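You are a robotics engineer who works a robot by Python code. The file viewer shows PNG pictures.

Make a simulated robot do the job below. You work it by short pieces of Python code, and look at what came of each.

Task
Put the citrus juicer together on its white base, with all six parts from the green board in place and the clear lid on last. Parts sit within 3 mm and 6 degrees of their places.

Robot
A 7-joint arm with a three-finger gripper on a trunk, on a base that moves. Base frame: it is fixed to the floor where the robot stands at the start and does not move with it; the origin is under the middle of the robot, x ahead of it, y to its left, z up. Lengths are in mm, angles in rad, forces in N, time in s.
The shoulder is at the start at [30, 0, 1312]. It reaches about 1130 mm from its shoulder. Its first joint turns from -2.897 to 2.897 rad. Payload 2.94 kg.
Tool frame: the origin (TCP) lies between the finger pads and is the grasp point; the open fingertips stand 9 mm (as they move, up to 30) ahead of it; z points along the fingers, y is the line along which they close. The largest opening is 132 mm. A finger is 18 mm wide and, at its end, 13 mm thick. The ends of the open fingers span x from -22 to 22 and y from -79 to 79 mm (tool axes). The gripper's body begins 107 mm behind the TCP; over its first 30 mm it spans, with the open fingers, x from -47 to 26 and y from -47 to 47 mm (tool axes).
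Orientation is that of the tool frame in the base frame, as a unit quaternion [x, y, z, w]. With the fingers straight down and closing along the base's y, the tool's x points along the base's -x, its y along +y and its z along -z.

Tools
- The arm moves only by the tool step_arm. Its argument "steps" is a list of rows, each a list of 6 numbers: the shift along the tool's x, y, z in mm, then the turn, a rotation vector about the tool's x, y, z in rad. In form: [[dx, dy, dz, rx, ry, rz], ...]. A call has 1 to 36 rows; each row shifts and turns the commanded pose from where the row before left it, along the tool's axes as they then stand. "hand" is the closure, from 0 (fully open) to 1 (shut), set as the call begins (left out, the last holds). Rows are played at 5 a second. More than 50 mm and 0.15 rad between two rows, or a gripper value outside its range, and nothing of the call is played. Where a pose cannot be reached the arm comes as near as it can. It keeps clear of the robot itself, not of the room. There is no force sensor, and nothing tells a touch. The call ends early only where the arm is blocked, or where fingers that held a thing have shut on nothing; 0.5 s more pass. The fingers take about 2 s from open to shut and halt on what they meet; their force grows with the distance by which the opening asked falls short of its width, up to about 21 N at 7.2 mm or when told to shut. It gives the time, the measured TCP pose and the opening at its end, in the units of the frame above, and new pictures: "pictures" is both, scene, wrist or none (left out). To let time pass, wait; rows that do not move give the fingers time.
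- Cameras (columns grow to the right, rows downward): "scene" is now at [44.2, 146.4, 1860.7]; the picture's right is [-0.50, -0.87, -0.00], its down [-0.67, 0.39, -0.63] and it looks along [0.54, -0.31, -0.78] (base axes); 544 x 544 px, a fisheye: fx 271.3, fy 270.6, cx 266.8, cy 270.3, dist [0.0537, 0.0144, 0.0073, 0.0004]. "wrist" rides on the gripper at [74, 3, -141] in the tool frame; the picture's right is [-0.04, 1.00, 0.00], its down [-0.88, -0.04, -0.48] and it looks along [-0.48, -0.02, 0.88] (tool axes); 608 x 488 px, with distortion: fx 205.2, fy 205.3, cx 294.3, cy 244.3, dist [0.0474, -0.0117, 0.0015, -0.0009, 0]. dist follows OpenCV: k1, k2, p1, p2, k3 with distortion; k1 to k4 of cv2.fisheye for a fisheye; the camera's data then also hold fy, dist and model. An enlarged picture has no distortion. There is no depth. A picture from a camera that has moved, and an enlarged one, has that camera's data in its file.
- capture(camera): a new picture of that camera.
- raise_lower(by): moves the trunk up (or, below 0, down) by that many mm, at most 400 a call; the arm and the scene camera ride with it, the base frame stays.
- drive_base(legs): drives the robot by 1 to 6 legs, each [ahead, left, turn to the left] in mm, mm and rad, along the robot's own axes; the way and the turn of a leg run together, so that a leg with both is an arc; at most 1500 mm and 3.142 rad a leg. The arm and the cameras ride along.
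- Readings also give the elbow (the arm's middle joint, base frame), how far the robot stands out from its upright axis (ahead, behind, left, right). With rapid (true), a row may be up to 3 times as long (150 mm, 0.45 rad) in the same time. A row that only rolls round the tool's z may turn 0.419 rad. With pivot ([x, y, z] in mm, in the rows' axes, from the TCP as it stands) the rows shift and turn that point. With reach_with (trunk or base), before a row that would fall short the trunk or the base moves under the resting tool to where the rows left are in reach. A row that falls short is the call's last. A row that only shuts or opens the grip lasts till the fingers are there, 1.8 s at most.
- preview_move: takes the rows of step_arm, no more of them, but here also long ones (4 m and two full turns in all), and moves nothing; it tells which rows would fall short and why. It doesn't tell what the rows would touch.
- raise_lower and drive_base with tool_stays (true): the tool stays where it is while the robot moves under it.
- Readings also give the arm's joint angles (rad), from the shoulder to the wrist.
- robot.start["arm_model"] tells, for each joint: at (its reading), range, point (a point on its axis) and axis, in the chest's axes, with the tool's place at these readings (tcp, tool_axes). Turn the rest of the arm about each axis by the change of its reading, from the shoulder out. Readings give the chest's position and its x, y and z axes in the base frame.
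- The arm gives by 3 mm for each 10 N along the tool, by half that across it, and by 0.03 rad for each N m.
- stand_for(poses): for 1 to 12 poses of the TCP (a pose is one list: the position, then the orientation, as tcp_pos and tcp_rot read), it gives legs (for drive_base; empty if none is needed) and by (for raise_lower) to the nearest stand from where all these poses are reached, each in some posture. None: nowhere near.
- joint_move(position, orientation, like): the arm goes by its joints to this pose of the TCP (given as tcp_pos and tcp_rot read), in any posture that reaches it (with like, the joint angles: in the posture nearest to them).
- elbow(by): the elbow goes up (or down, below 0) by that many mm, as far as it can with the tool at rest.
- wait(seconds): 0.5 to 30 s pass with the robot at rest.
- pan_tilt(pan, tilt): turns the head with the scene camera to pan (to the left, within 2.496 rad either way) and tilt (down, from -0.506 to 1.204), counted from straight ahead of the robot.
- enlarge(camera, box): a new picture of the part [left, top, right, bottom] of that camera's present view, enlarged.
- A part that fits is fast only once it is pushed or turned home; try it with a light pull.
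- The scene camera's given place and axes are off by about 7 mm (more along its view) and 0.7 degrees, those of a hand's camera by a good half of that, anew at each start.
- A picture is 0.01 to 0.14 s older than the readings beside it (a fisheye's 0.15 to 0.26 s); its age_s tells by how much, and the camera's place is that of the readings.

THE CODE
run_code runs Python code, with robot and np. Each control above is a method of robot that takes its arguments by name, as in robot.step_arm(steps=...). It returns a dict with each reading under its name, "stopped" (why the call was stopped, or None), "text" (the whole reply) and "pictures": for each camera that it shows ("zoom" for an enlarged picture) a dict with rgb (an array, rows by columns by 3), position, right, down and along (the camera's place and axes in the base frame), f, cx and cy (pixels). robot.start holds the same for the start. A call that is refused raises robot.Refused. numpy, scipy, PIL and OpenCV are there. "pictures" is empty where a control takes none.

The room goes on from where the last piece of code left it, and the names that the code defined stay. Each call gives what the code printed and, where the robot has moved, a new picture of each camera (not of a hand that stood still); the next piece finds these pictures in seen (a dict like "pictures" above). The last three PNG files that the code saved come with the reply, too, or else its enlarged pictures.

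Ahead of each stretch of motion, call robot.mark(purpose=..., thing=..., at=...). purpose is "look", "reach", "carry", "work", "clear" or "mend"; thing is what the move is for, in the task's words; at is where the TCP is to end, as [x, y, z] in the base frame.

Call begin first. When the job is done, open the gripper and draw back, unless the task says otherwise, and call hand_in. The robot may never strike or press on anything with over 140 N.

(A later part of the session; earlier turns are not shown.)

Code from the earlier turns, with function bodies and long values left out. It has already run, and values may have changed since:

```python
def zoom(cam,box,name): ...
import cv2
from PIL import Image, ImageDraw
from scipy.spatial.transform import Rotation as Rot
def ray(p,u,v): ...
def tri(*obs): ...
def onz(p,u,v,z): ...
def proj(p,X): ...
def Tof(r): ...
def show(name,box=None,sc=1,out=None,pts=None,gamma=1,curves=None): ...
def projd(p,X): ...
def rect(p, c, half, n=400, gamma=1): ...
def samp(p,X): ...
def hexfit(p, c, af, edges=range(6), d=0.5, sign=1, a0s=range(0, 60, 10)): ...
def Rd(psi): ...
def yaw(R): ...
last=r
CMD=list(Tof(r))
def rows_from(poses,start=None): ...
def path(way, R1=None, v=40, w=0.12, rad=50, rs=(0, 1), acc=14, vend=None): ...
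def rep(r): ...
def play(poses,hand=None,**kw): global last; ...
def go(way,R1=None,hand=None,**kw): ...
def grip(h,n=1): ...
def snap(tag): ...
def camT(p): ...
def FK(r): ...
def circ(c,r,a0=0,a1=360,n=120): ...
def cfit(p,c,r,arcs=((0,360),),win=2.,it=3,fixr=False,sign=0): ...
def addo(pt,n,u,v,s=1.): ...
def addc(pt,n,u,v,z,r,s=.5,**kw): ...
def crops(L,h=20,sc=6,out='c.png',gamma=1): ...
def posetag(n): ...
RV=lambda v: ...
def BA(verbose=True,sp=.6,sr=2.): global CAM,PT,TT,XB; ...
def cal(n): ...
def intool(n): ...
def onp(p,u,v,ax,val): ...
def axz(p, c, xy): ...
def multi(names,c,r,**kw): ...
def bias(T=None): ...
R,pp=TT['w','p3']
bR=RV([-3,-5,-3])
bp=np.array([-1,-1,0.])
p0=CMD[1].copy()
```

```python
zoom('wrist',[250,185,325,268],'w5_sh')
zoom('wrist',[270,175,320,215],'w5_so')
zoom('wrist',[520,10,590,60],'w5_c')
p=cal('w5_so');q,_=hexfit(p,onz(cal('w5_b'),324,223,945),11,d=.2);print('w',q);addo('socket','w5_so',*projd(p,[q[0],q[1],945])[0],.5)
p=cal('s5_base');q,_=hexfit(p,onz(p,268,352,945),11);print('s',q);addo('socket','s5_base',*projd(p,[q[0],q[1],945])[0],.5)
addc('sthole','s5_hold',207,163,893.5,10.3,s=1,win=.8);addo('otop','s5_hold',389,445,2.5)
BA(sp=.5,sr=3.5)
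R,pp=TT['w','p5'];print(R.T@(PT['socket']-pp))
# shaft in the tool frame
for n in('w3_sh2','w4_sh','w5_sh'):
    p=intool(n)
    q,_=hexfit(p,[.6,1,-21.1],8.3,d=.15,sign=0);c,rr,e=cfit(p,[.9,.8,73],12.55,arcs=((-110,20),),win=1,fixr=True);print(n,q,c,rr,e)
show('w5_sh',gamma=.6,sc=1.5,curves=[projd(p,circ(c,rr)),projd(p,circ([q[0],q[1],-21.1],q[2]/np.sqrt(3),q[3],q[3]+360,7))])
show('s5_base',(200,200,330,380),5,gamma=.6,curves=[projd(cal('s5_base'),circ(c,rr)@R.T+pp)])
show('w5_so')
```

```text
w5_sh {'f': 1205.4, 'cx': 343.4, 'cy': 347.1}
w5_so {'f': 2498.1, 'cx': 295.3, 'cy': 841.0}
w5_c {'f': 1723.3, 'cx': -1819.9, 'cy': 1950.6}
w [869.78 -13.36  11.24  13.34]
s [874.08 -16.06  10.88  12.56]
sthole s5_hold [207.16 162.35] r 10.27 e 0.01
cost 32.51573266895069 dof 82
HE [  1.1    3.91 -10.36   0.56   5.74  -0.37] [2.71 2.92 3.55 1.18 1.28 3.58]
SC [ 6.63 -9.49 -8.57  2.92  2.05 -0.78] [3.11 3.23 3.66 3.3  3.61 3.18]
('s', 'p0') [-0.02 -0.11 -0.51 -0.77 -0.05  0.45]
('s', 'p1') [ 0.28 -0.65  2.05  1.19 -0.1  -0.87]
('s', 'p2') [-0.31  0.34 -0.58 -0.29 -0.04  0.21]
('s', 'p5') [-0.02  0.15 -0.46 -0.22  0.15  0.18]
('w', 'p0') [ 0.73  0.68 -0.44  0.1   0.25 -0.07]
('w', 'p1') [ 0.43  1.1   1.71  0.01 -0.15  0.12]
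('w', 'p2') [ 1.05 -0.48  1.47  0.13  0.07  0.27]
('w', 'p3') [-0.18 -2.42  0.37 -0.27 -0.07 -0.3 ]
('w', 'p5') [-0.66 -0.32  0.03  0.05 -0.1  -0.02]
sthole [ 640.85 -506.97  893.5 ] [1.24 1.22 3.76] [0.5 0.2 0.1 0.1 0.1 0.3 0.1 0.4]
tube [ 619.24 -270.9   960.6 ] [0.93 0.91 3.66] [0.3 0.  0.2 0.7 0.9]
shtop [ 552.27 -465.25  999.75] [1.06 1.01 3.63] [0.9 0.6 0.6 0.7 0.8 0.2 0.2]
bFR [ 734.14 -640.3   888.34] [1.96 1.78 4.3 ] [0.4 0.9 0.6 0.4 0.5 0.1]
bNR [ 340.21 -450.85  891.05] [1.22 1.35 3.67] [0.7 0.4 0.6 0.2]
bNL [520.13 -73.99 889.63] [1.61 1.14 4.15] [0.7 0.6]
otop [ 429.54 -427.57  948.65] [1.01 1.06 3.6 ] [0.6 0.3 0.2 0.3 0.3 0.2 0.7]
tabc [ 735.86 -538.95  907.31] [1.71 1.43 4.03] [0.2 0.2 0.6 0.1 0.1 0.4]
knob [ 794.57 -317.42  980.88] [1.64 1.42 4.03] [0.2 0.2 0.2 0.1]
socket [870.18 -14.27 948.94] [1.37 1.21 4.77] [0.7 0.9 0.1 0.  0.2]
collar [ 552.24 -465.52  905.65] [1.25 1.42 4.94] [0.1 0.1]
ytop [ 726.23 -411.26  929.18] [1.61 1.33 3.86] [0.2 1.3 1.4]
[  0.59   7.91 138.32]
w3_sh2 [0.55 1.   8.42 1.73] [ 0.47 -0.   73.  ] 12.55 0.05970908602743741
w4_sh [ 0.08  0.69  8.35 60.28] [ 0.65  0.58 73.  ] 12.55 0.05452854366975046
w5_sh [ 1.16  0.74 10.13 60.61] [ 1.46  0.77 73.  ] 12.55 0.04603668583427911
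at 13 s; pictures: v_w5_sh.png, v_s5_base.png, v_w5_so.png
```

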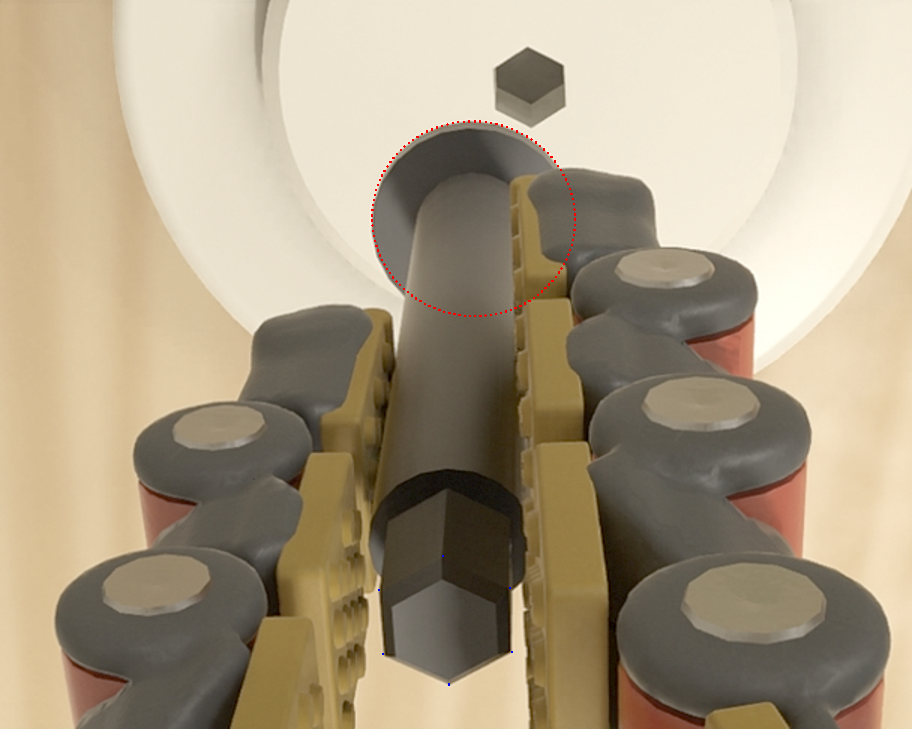

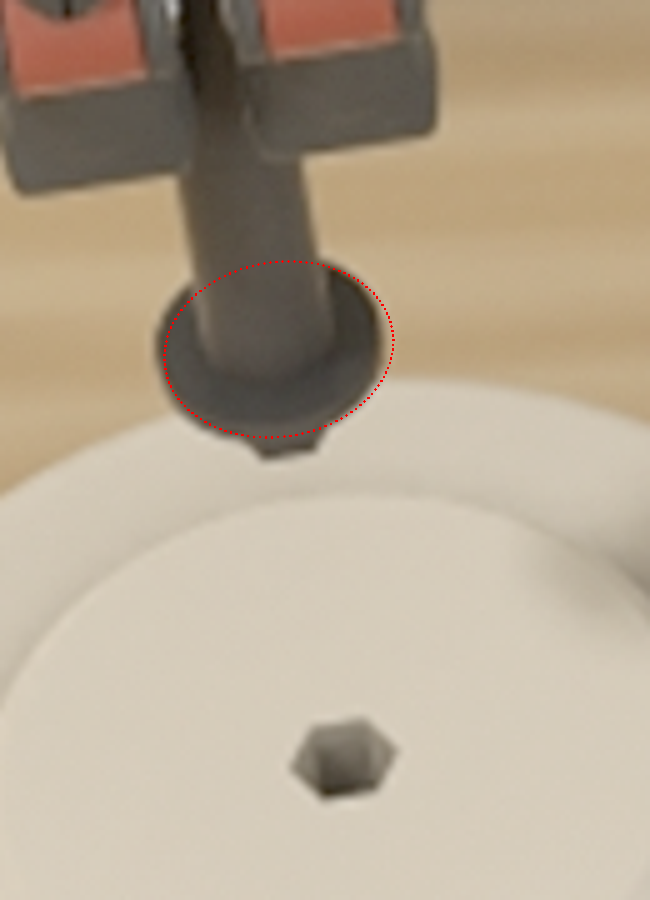

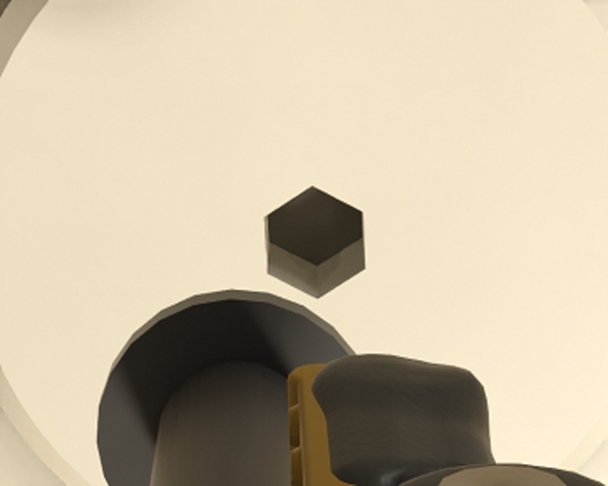

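```python
p=cal('w5_b');so=PT['socket']
c,rr,e=cfit(p,so,39.5,arcs=((130,370),),win=1);print(c,rr,e)
show('w5_b',(200,80,460,320),3,curves=[projd(p,circ(c,rr))])
R,pp=TT['w','p5']
d=so+[0,0,7]-(pp+R@[.75,.65,88]);print(d)
go([CMD[1]+d*[1,1,.6],CMD[1]+d],bR@Rd(73.6),v=15)
snap('p6')
zoom('scene',[207,250,252,295],'s6_base')
zoom('wrist',[235,160,345,270],'w6_b')
```

```text
[870.25 -14.41 948.94] 38.9217366349185 0.0074632771397808995
[ -6.82   2.09 -43.34]
t 14.5 stop None tcp [ 870.3  -13.6 1044.2] cmd [ 870.18  -16.91 1044.66] yaw 73.33 z-axis [    2.    -9. -1000.] rot err mrad [-5.8  3.4 -1.8] w 13.0 j [0.077, 0.667, 0.408, 1.213, -0.009, 0.845, -1.349]
s6_base {'f': 2029.4, 'cx': 554.3, 'cy': 254.9}
w6_b {'f': 911.8, 'cx': 322.6, 'cy': 372.2}
at 14 s; pictures: scene, wrist, v_w5_b.png
```

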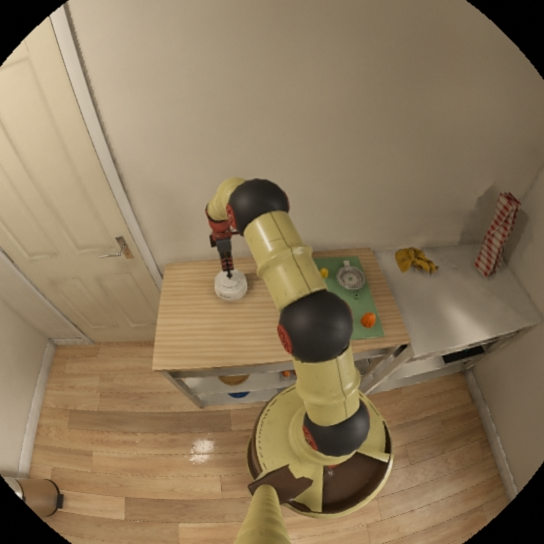

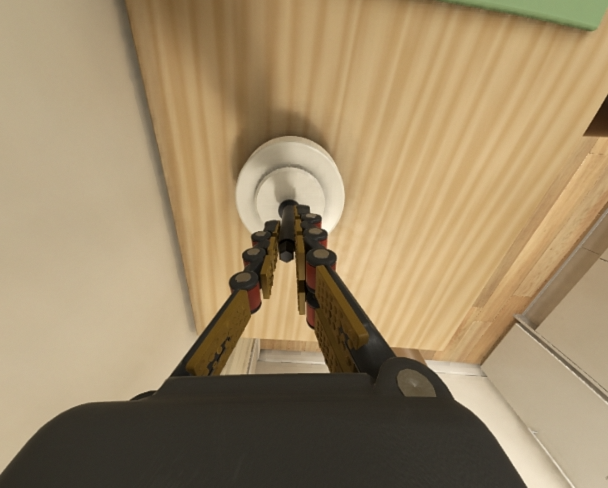

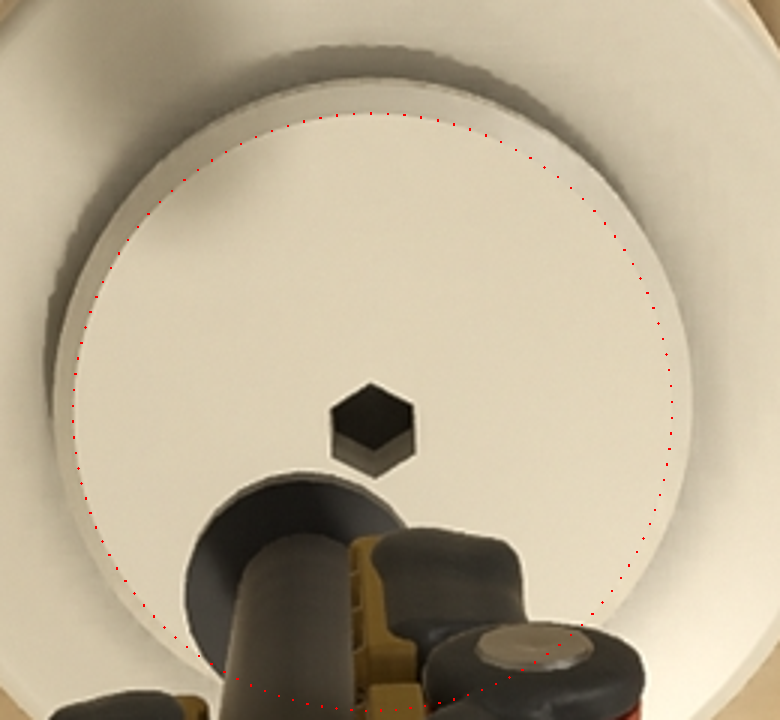

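```python
p=cal('w6_b');c,rr,e=cfit(p,so,38.92,arcs=((130,370),),win=1);print(c,rr,e)
R,pp=Tof(last);print('socket in tool',R.T@(c-pp))
show('w6_b',(130,60,480,400),2.5,curves=[projd(p,circ(c,rr))],gamma=1.3)
p=cal('s6_base');c2,rr,e=cfit(p,so,38.9,arcs=((60,300),),win=1);print(c2,rr,e)
p5=cal('s5_base');c5,r5,e=cfit(p5,so,38.9,arcs=((60,300),),win=1);print(c5,r5,e)
c2=c2-(c5-so)
hx=lambda c,af,a:np.vstack([np.linspace(u,v,6) for u,v in zip(circ(c,af/3**.5,a,a+300,6),circ(c,af/3**.5,a+60,a+360,6))])
u,v=projd(p,c2)[0].astype(int)
show('s6_base',(u-45,v-65,u+45,v+25),9,gamma=.6,curves=[projd(p,hx(c2,11.1,13)),projd(p,circ(c2+[0,0,22],12.6)),projd(p,circ(c2+[0,0,19],12.6)),projd(p,hx(c2+[0,0,7],8.4,13))])
```

```text
[870.41 -14.12 948.94] 39.0044864272506 0.06040462118426504
socket in tool [-0.3   0.13 95.26]
[870.71 -14.1  948.94] 39.06429423123916 0.14181517594799686
[870.2  -14.35 948.94] 38.928542095614276 0.14129101230299668
at 14 s; pictures: v_w6_b.png, v_s6_base.png
```

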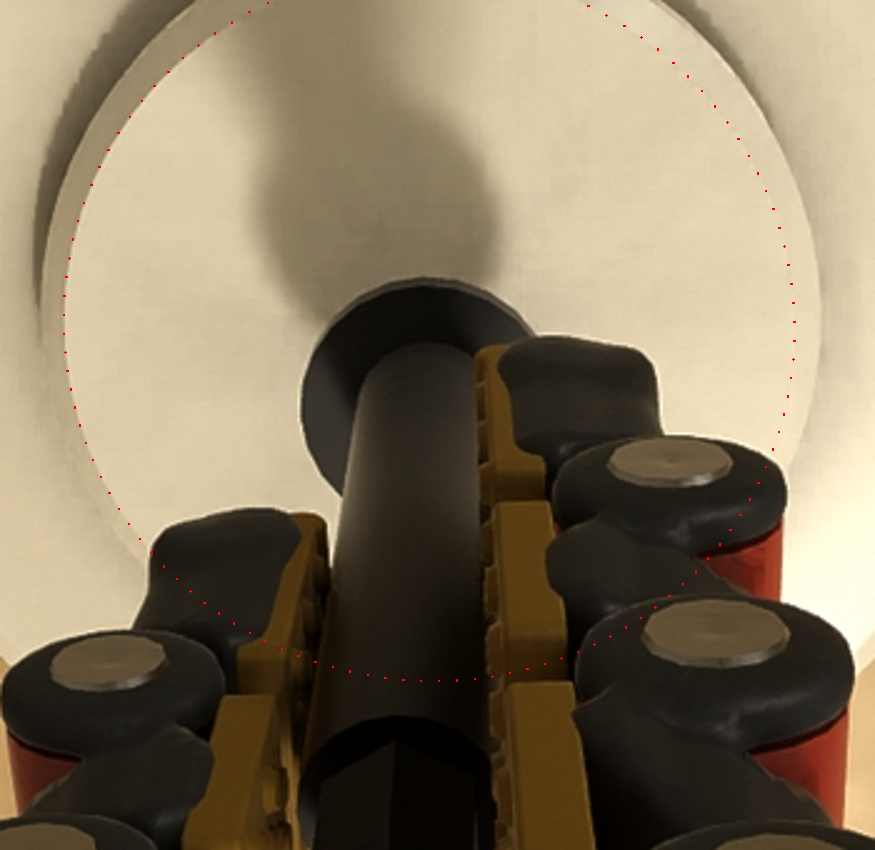

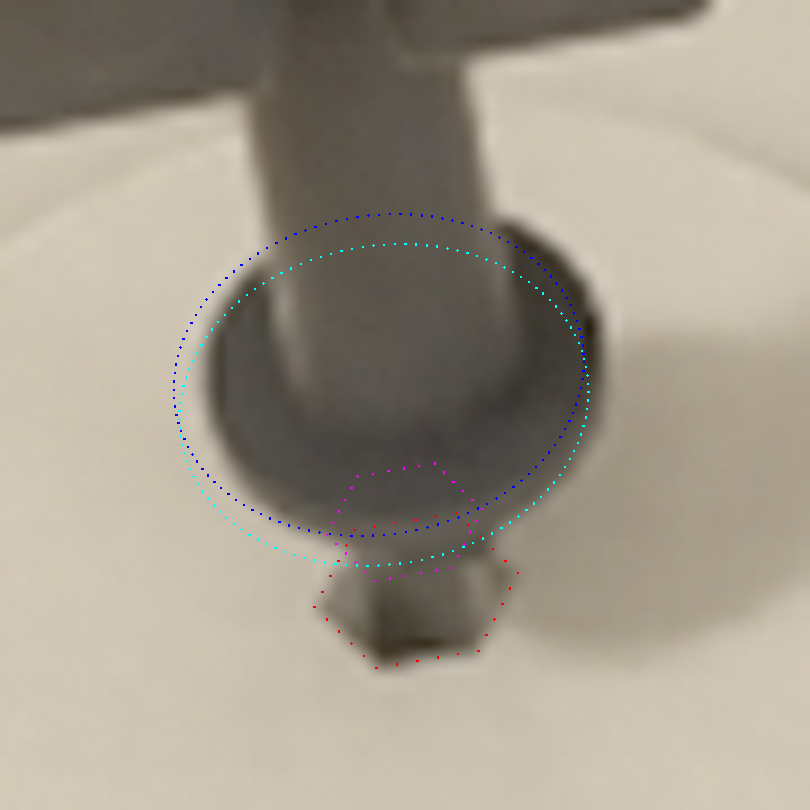

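```python
def rel(rows,hand=None):
    # rows: world-frame shifts (and optional world yaw in degrees)
    R,p=CMD;P=[]
    for w in rows:
        p=p+np.array(w[:3],float)
        if len(w)>3:R=Rot.from_euler('z',w[3],degrees=True).as_matrix()@R
        P.append((R,p))
    return play(P,hand)
d=Rd(73.5)@[-1.25,-.5,2]
rel([d,[0,0,-2.5],[0,0,-2.5],[0,0,-3],[0,0,-3]])
snap('p7')
zoom('scene',[207,250,252,295],'s7_base')
zoom('wrist',[235,160,345,270],'w7_b')
def basefit(n,z):
    p=intool(n);c,rr,e=cfit(p,[.5,.5,z],38.95,arcs=((-110,110),),win=1.);t=38.96/rr;X=p['position']+(c-p['position'])*t;print(c,rr,e,'->',X)
basefit('w6_b',95.2);basefit('w7_b',82.2)
```

```text
t 16.0 stop None tcp [ 871.6  -13.  1029.9] cmd [ 871.02  -15.85 1031.66] yaw 73.33 z-axis [    2.    -9. -1000.] rot err mrad [-5.8  3.4 -1.8] w 13.0 j [0.077, 0.688, 0.414, 1.203, -0.009, 0.831, -1.349]
s7_base {'f': 2029.4, 'cx': 554.3, 'cy': 254.9}
w7_b {'f': 911.8, 'cx': 322.6, 'cy': 372.2}
[-0.25  0.17 95.2 ] 39.006322871087846 0.062219358074834474 -> [-0.16  0.18 94.92]
[ 0.95  0.93 82.2 ] 39.01651450725021 0.0053089310306262405 -> [ 1.06  0.94 81.88]
at 16 s; pictures: scene, wrist, 074_zoom.png, 075_zoom.png
```

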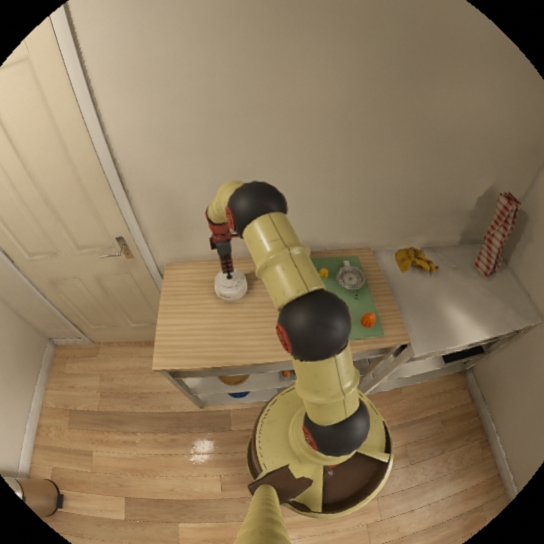

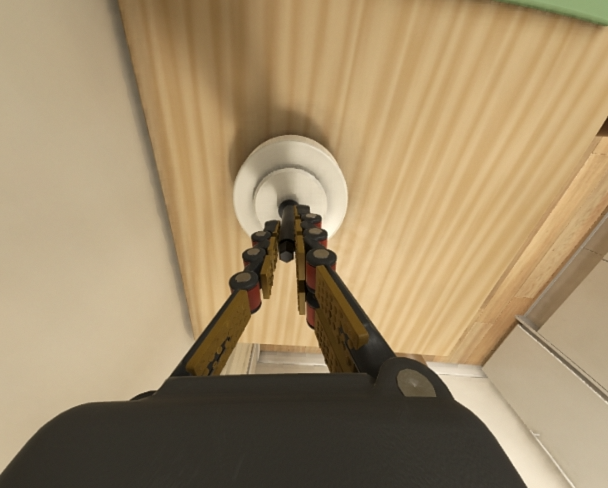

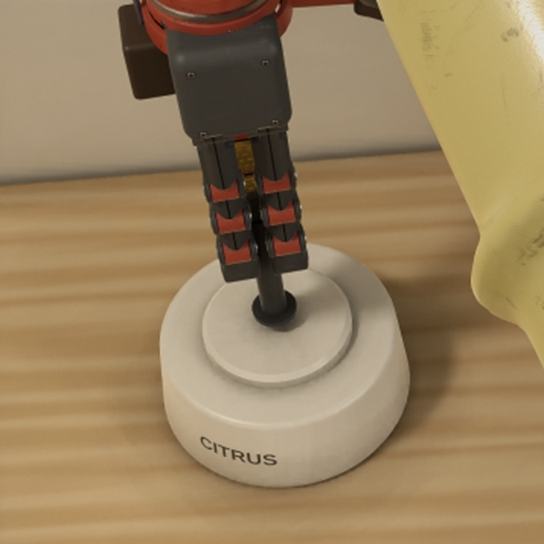

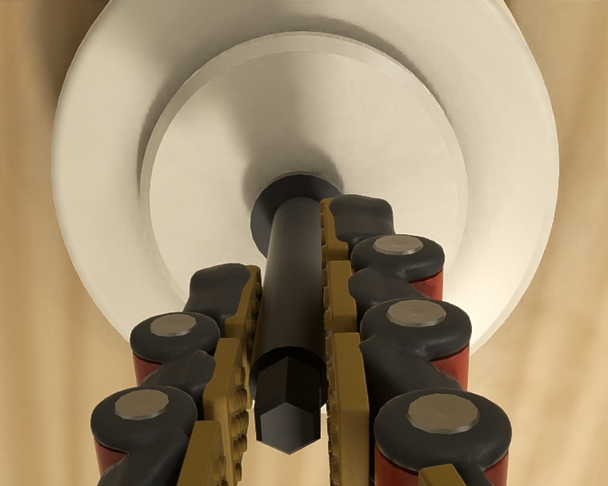

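```python
robot.mark(purpose='work',thing='drive shaft (black spindle)',at=[871,-13,1023])
rel([[0,0,-3],[0,0,-3],[0,0,-2.5],[0,0,-1.5]])
snap('p8')
zoom('scene',[207,250,252,295],'s8_base')
zoom('wrist',[235,160,345,270],'w8_b')
basefit('w8_b',76)
for n in('w7_b','w8_b'):
    p=intool(n);q,_=hexfit(p,[.1,.7,-21.1],8.3,d=.15,sign=0,a0s=[0]);c,rr,e=cfit(p,[1.4,.8,73],12.55,arcs=((-110,20),),win=1,fixr=True);print(n,q,c,rr,e)
```

```text
t 17.0 stop None tcp [ 870.4  -13.6 1025.3] cmd [ 871.02  -15.85 1021.66] yaw 73.42 z-axis [    3.    -8. -1000.] rot err mrad [-4.6  1.8 -0.2] w 13.0 j [0.077, 0.698, 0.417, 1.197, -0.01, 0.822, -1.349]
s8_base {'f': 2029.4, 'cx': 554.3, 'cy': 254.9}
w8_b {'f': 911.8, 'cx': 322.6, 'cy': 372.2}
[ 0.19  0.8  76.  ] 39.22467894685388 0.05227089888349212 -> [ 0.69  0.85 74.53]
w7_b [ 0.16  0.68  8.37 -0.49] [ 0.65  0.61 73.  ] 12.55 0.005592852920483615
w8_b [ 0.2   0.68  8.39 -0.52] [ 0.62  0.62 73.  ] 12.55 0.04835223349607709
at 17 s; pictures: scene, wrist, 080_zoom.png, 081_zoom.png
```

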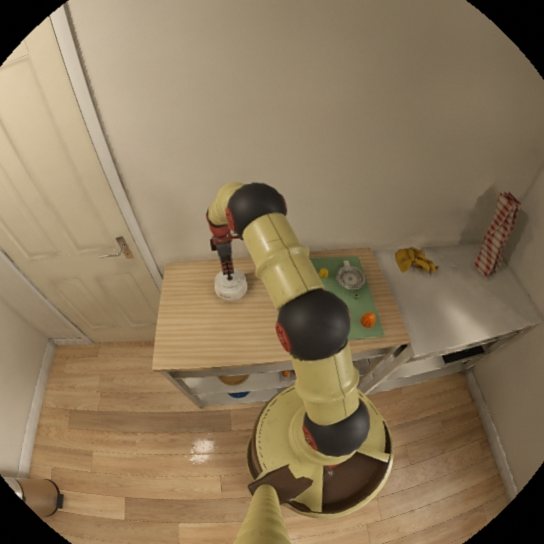

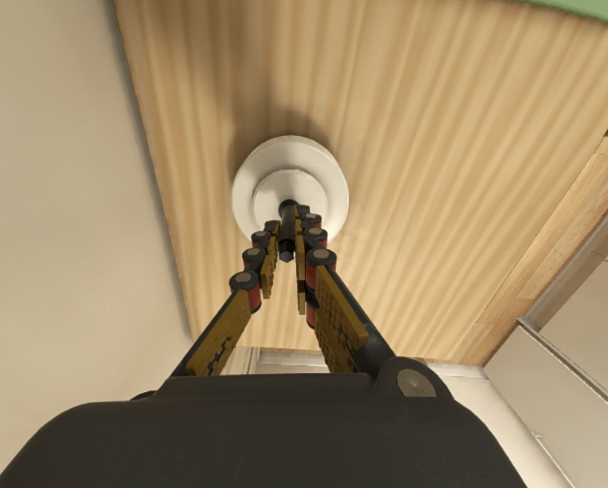

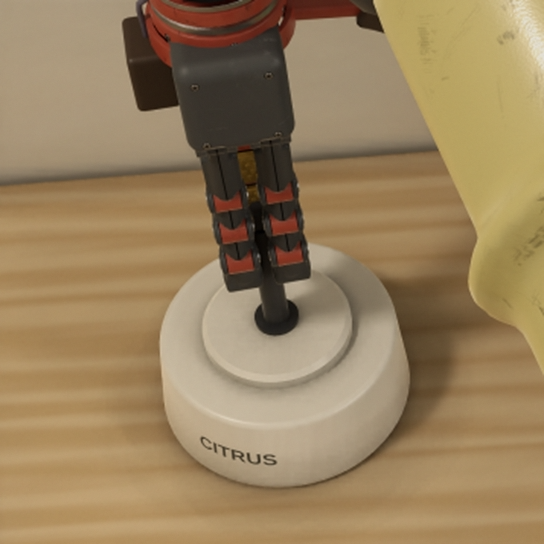

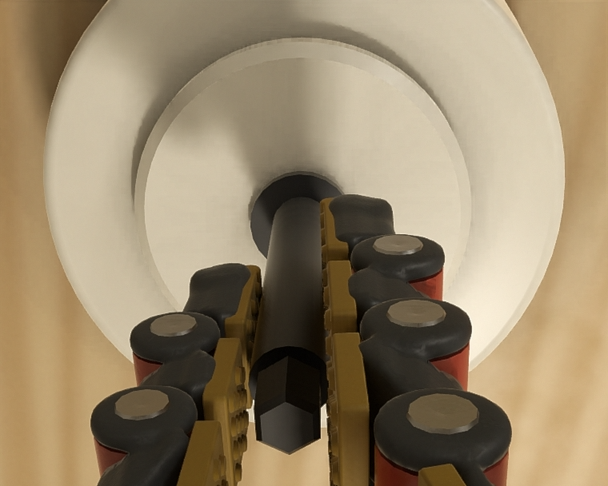

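```python
tb=PT['tube']
print('rim out',multi(['w2_j','w1_b','s1_b','s2','w_all'],[tb[0],tb[1],971],64.5,win=1.2))
print('floor',multi(['w2_j','w1_b','s1_b','s2','w_all'],[tb[0],tb[1],909],61,win=2))
ims=[rect(cal(n),[tb[0]-30,tb[1]-40,z],120,480) for n,z in[('w1_b',955),('s1_b',955),('w_all',955),('s2',955)]]
Image.fromarray(np.vstack([np.hstack(ims[:2]),np.hstack(ims[2:])])).save('r.png')
def side(p,o,ang,s=(-10,130),z=(880,990),sc=4,off=0):
    e=np.array([np.cos(np.radians(ang)),np.sin(np.radians(ang)),0]);nn=np.array([-e[1],e[0],0])
    S_,Z_=np.meshgrid(np.arange(s[0],s[1],1/sc),np.arange(z[1],z[0],-1/sc))
    X=np.array([o[0],o[1],0])+S_.reshape(-1,1)*e+nn*off+Z_.reshape(-1,1)*[0,0,1]
    uv=projd(p,X).astype(np.float32)
    a=cv2.remap(p['rgb'],uv[:,0].reshape(S_.shape),uv[:,1].reshape(S_.shape),cv2.INTER_CUBIC)
    a[::10*sc,::4]=[0,0,255];a[::4,::10*sc]=[0,0,255];return a
print('handle root',tri((cal('w1_b'),279,115),(cal('s1_b'),368,397),(cal('w_all'),390,246),(cal('s2'),362,398),(cal('w2_j'),408,190)))
print('handle out',tri((cal('w1_b'),243,63),(cal('s1_b'),427,424),(cal('w_all'),367,210),(cal('s2'),419,422)))
```

```text
rim out (array([ 619.79, -270.92,  972.21]), [0.9, 0.2, 0.6, 0.1, 1.3], [np.float64(63.81), np.float64(65.1), np.float64(65.01), np.float64(64.93), np.float64(63.45)])
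floor (array([ 619.29, -270.77,  909.35]), [0.0, 0.1, 0.1, 0.2, 0.2], [np.float64(61.12), np.float64(61.09), np.float64(61.04), np.float64(60.93), np.float64(61.08)])
handle root (array([ 565.77, -305.69,  958.69]), [0.9, 0.8, 1.0, 0.5, 1.2])
handle out (array([ 537.98, -325.98,  950.49]), [1.0, 2.1, 5.1, 2.6])
at 17 s; pictures: r.png
```

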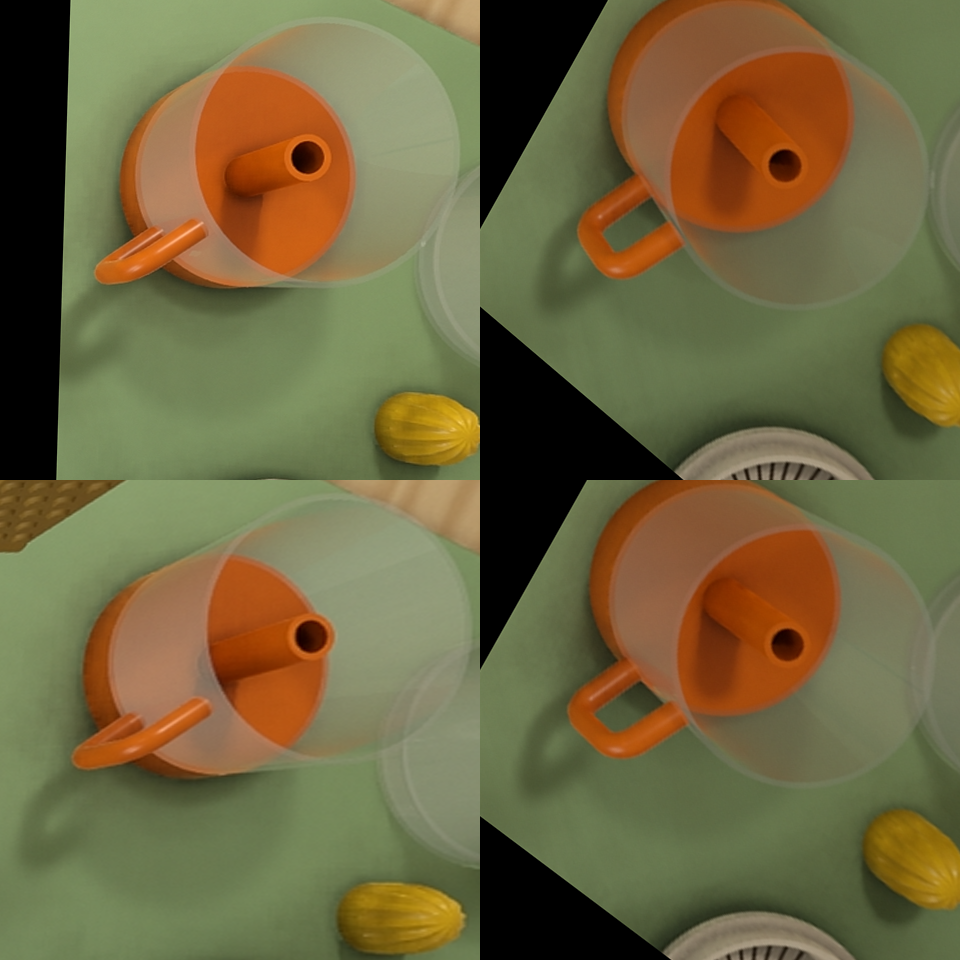

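```python
Image.fromarray(np.hstack([side(cal('s1_b'),tb,213.2),side(cal('s2'),tb,213.2)])).save('r.png')
st=PT['sthole']
print('rim out',multi(['w2_st','w3_st2','w1_a','w1','s1_a'],[st[0],st[1],913],60.5,win=1.2))
print('rim in',multi(['w2_st','w3_st2','w1_a','w1','s1_a'],[st[0],st[1],913],57,win=1.2))
print('flange',multi(['w2_st','w3_st2','w1_a','w1'],[st[0],st[1],900],66.5,win=1.2,arcs=((130,290),)))
tc=st+[82,-40,0]
ims=[rect(cal(n),[tc[0],tc[1],909],40,400) for n in['w2_st','w3_st2','w1_a','w1','s1_a','s5_hold']]
Image.fromarray(np.vstack([np.hstack(ims[:3]),np.hstack(ims[3:])])).save('r2.png')
```

```text
rim out (array([ 640.82, -506.96,  913.73]), [0.1, 0.1, 0.2, 0.0, 0.1], [np.float64(61.02), np.float64(60.96), np.float64(60.93), np.float64(60.96), np.float64(60.88)])
rim in (array([ 640.78, -506.94,  913.82]), [0.0, 0.1, 0.1, 0.1, 0.0], [np.float64(57.51), np.float64(57.51), np.float64(57.44), np.float64(57.51), np.float64(57.42)])
flange (array([ 641.31, -506.94,  901.12]), [0.2, 0.1, 0.4, 0.2], [np.float64(67.55), np.float64(67.84), np.float64(68.02), np.float64(67.7)])
at 17 s; pictures: r.png, r2.png
```

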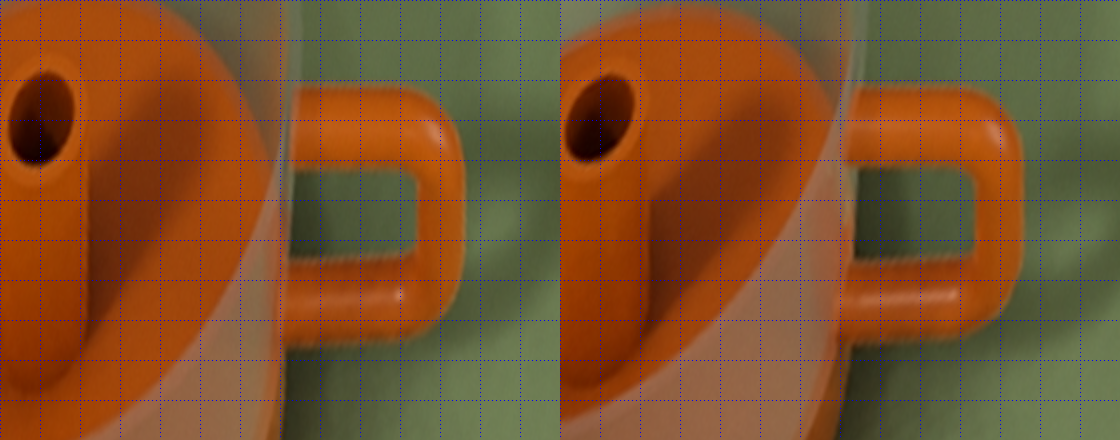

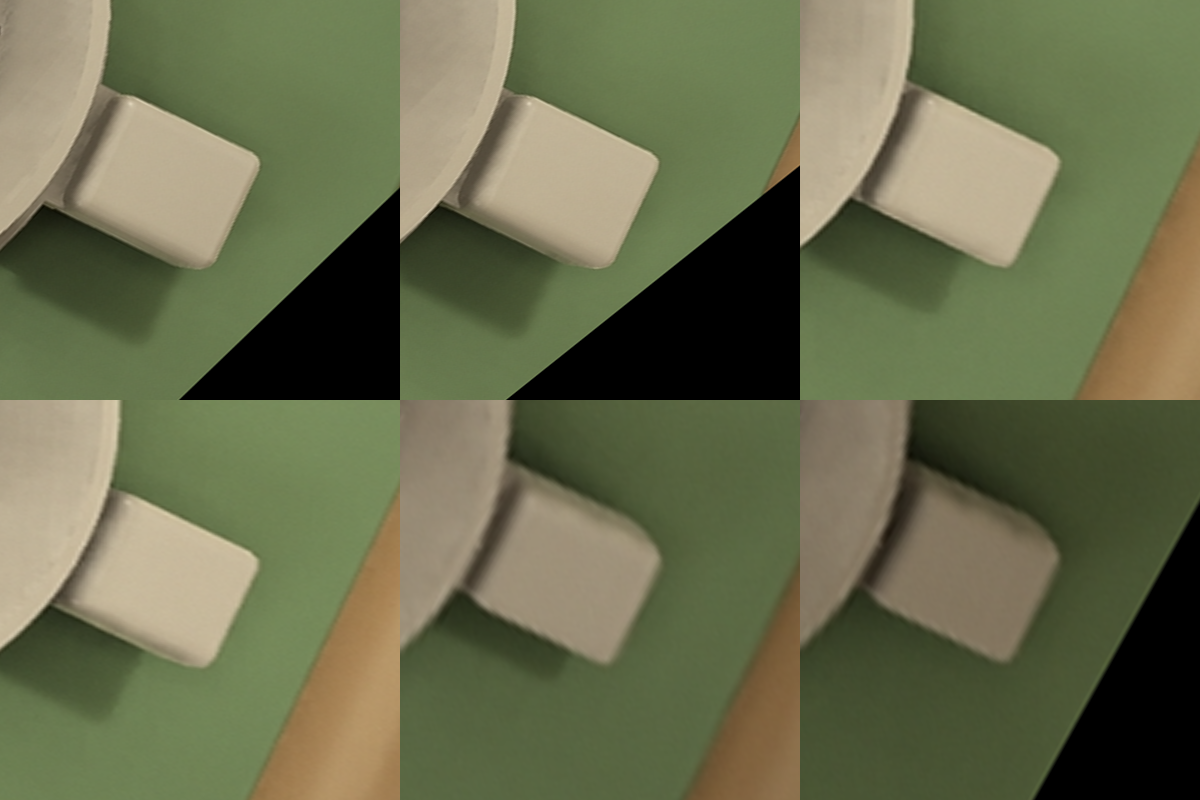

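```python
robot.mark(purpose='clear',thing='drive shaft (black spindle)',at=[870,-14,1100])
grip(0.7)
ha=213.2;eh=np.array([np.cos(np.radians(ha)),np.sin(np.radians(ha)),0])
gj=np.array([tb[0],tb[1],944])+92*eh
robot.mark(purpose='reach',thing='jug',at=list(gj))
bR=RV([-2,-4,-2]);bp=np.array([-1,-1.3,0.])
p0=CMD[1].copy()
go([p0+[0,0,110],gj+bp+[0,0,135],gj+bp+[0,0,70]],bR@Rd(ha-180),rad=[45,60],rs=(.15,.95),v=45)
snap('p9')
zoom('scene',[207,250,252,295],'s9_base')
zoom('wrist',[200,170,380,340],'w9_j')
```

```text
t 18.0 stop None tcp [ 870.1  -14.2 1021.4] cmd [ 871.02  -15.85 1021.66] yaw 73.42 z-axis [    3.    -8. -1000.] rot err mrad [-4.6  1.8 -0.2] w 39.7 j [0.077, 0.698, 0.417, 1.199, -0.009, 0.819, -1.349]
t 22.2 stop None tcp [ 541.8 -323.2 1014.9] cmd [ 541.26 -322.58 1014.  ] yaw 33.24 z-axis [    0.     0. -1000.] rot err mrad [2.  4.  2.8] w 39.7 j [0.775, 0.304, 0.637, 1.681, 0.002, 0.517, -1.354]
s9_base {'f': 2029.4, 'cx': 554.3, 'cy': 254.9}
w9_j {'f': 592.4, 'cx': 315.7, 'cy': 213.4}
at 22 s; pictures: scene, wrist, 087_zoom.png, 088_zoom.png
```

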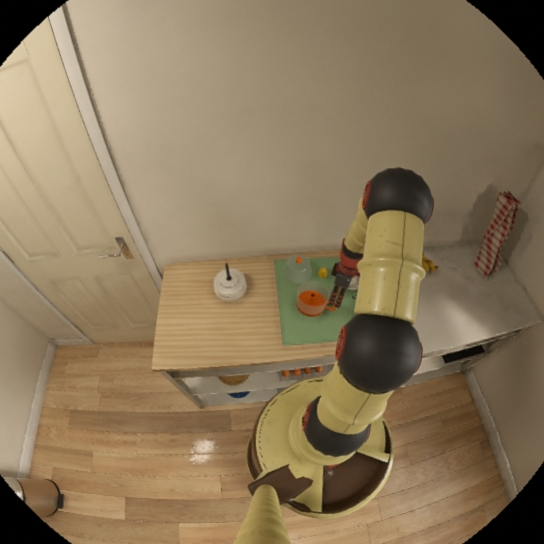

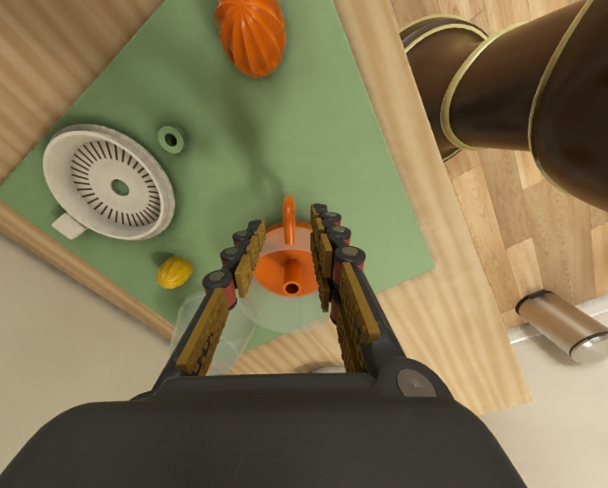

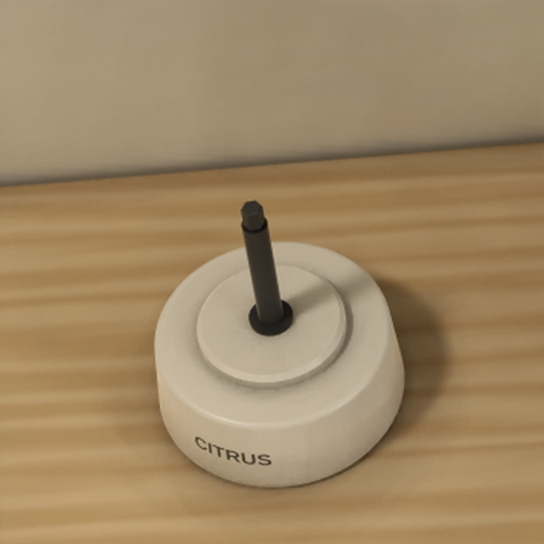

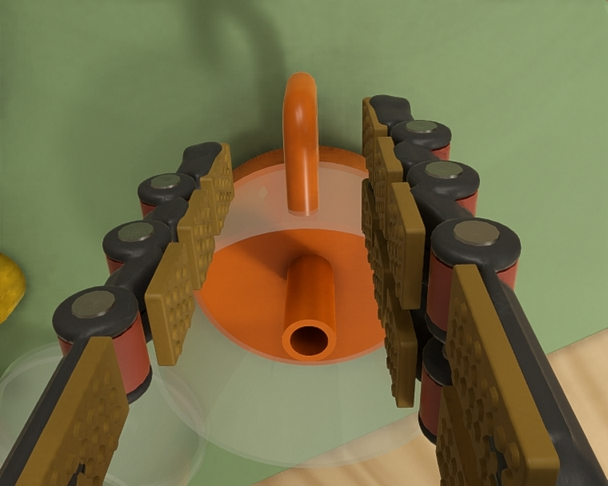

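```python
zoom('wrist',[35,115,195,250],'w9_st')
zoom('wrist',[148,248,202,296],'w9_y')
zoom('wrist',[240,188,340,305],'w9_h')
addc('tube','w9_j',309,341,960.6,8.05,win=1.2,sign=1)
addc('sthole','w9_st',*projd(cal('w9_st'),PT['sthole'])[0],893.5,10.4,s=1,win=1.5)
BA(sp=.7,sr=3.5,verbose=False);print(XB[:12],PT['tube'],PT['socket'])
R,pp=TT['w','p9'];print('tube in tool',R.T@(PT['tube']-pp))
Image.fromarray(rect(intool('w9_h'),[-30,0,57],60,960)).save('r.png')
show('w9_y');show('w9_st')
```

```text
w9_st {'f': 756.2, 'cx': 938.6, 'cy': 465.9}
w9_y {'f': 2102.7, 'cx': 1503.8, 'cy': -35.6}
w9_h {'f': 856.9, 'cx': 321.5, 'cy': 234.3}
tube w9_j [308.59 340.62] r 8.07 e 0.00
sthole w9_st [314.35 262.56] r 10.40 e 0.01
[ 2.2   3.32 -9.58  0.52  6.52 -0.38  6.42 -8.22 -8.44  2.03  2.3  -0.64] [ 618.7  -271.19  960.21] [869.4  -14.62 948.84]
tube in tool [-92.16   0.63  55.02]
at 22 s; pictures: r.png, v_w9_y.png, v_w9_st.png
```

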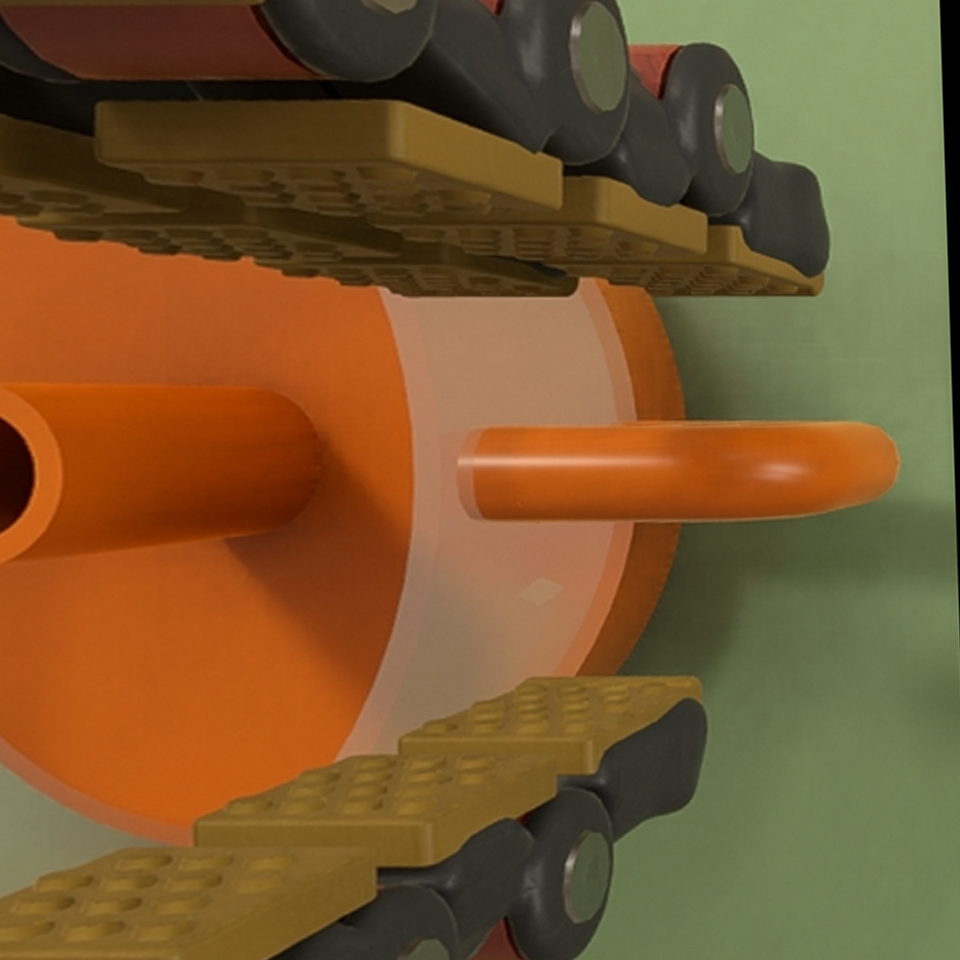

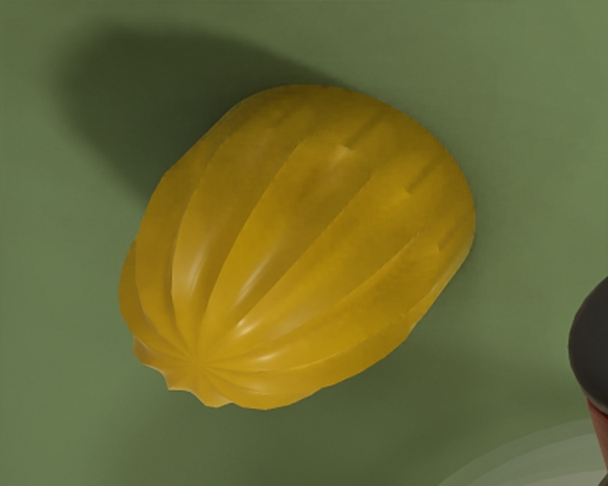

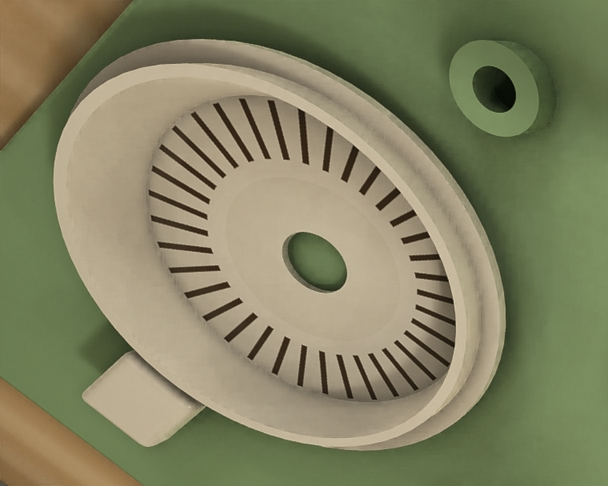

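```python
addo('ytop','w9_y',199,360,2)
d=Rd(33.2)@[0,.9,71]
go([CMD[1]+d],v=25)
snap('p10');zoom('wrist',[200,200,390,385],'w10_j');zoom('wrist',[260,315,325,375],'w10_t');zoom('scene',[285,265,355,335],'s10_j')
grip(1.0)
snap('p11');zoom('wrist',[200,200,390,385],'w11_j');zoom('wrist',[260,315,325,375],'w11_t');zoom('scene',[285,265,355,335],'s11_j')
show('w10_j');show('w11_j');show('s11_j')
```

```text
t 23.3 stop None tcp [ 541.6 -321.8  943.6] cmd [ 540.77 -321.83  943.  ] yaw 33.24 z-axis [    0.     0. -1000.] rot err mrad [2.  4.  2.8] w 39.7 j [0.775, 0.422, 0.691, 1.621, 0.005, 0.403, -1.358]
w10_j {'f': 548.8, 'cx': 301.8, 'cy': 118.2}
w10_t {'f': 1719.8, 'cx': 318.5, 'cy': -587.5}
s10_j {'f': 1989.3, 'cx': -133.8, 'cy': 42.8}
t 24.5 stop None tcp [ 541.9 -321.3  943.3] cmd [ 540.77 -321.83  943.  ] yaw 33.24 z-axis [    0.     0. -1000.] rot err mrad [2.  4.  2.8] w 11.9 j [0.775, 0.422, 0.691, 1.621, 0.003, 0.401, -1.356]
w11_j {'f': 548.8, 'cx': 301.8, 'cy': 118.2}
w11_t {'f': 1719.8, 'cx': 318.5, 'cy': -587.5}
s11_j {'f': 1989.3, 'cx': -133.8, 'cy': 42.8}
at 25 s; pictures: scene, wrist, v_w10_j.png, v_w11_j.png, v_s11_j.png
```

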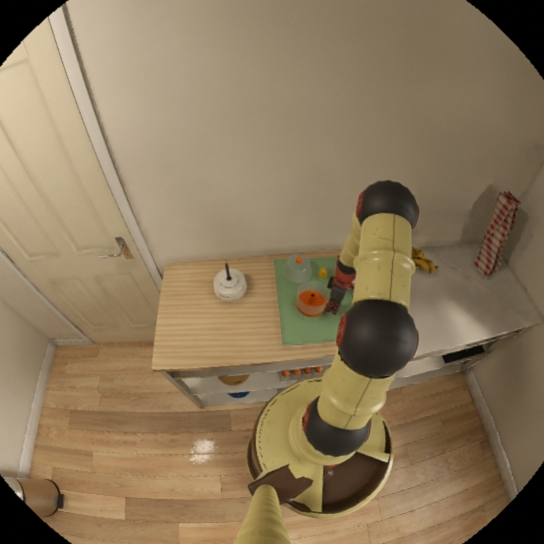

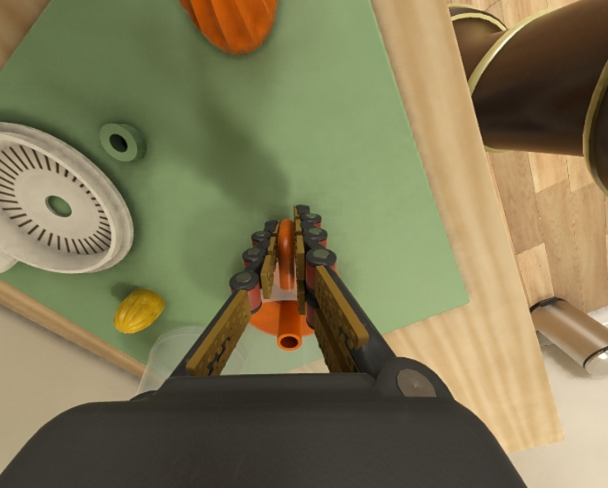

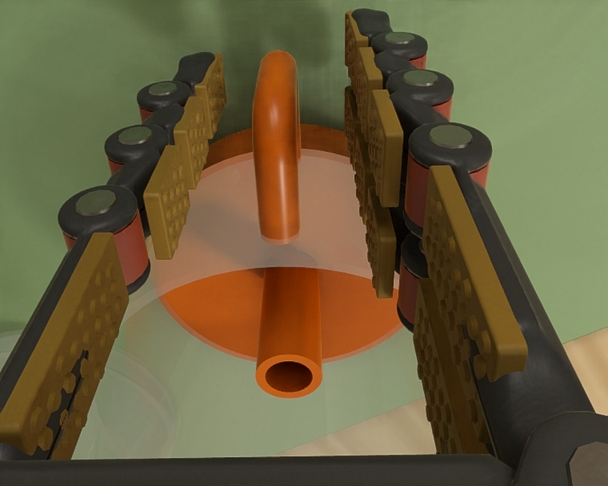

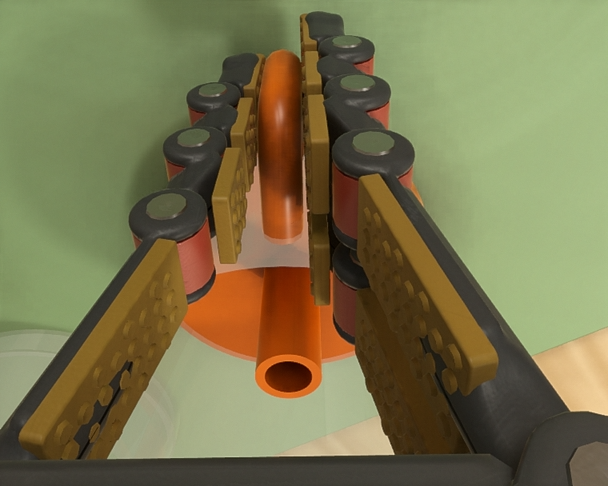

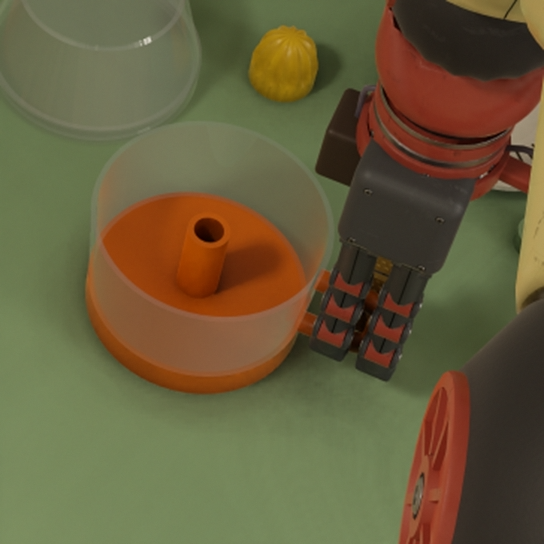

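```python
so=np.array([869.9,-14.3,948.9])
PSJ=75
pj=so+Rd(PSJ)@[92,0,0];pj[2]=996
robot.mark(purpose='carry',thing='jug',at=list(pj))
p0=CMD[1].copy()
go([p0+[0,0,60],p0+[25,18,130]],bR@Rd(38),rad=40,rs=(.3,1),v=35)
snap('p12');zoom('wrist',[200,200,390,385],'w12_j');zoom('wrist',[260,315,325,375],'w12_t');zoom('scene',[280,245,355,320],'s12_j')
def jugfit(k):
    p=intool('w%d_t'%k);a=cfit(p,[-92,0,-16.5],8.07,win=1.5,sign=1)
    p=intool('w%d_j'%k);b=cfit(p,[-92,0,34.5],61.05,arcs=((160,225),),win=2,fixr=True)
    print(k,a,b)
for k in(10,11,12):jugfit(k)
```

```text
t 26.2 stop None tcp [ 567.5 -303.  1072.3] cmd [ 565.77 -303.83 1073.  ] yaw 38.07 z-axis [    1.    -2. -1000.] rot err mrad [0.1 3.4 3.2] w 11.9 j [0.714, 0.225, 0.586, 1.698, 0.0, 0.625, -1.377]
w12_j {'f': 548.8, 'cx': 301.8, 'cy': 118.2}
w12_t {'f': 1719.8, 'cx': 318.5, 'cy': -587.5}
s12_j {'f': 1877.9, 'cx': -91.6, 'cy': 182.9}
10 (array([-93.86,  -0.77, -16.5 ]), np.float64(8.182808816441716), 0.01569162747978492) (array([-91.73,   2.47,  34.5 ]), 61.05, 0.32302057362510084)
11 (array([-93.9 ,  -0.91, -16.5 ]), np.float64(8.199702923958574), 0.015414622145710766) (array([-91.96,   2.74,  34.5 ]), 61.05, 0.44981778622570445)
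12 (array([-92.58,   0.24, -16.5 ]), np.float64(8.048933401554482), 0.16307434838190416) (array([-91.87,   1.34,  34.5 ]), 61.05, 0.5415792209404771)
at 26 s; pictures: scene, wrist, 109_zoom.png, 110_zoom.png, 111_zoom.png
```

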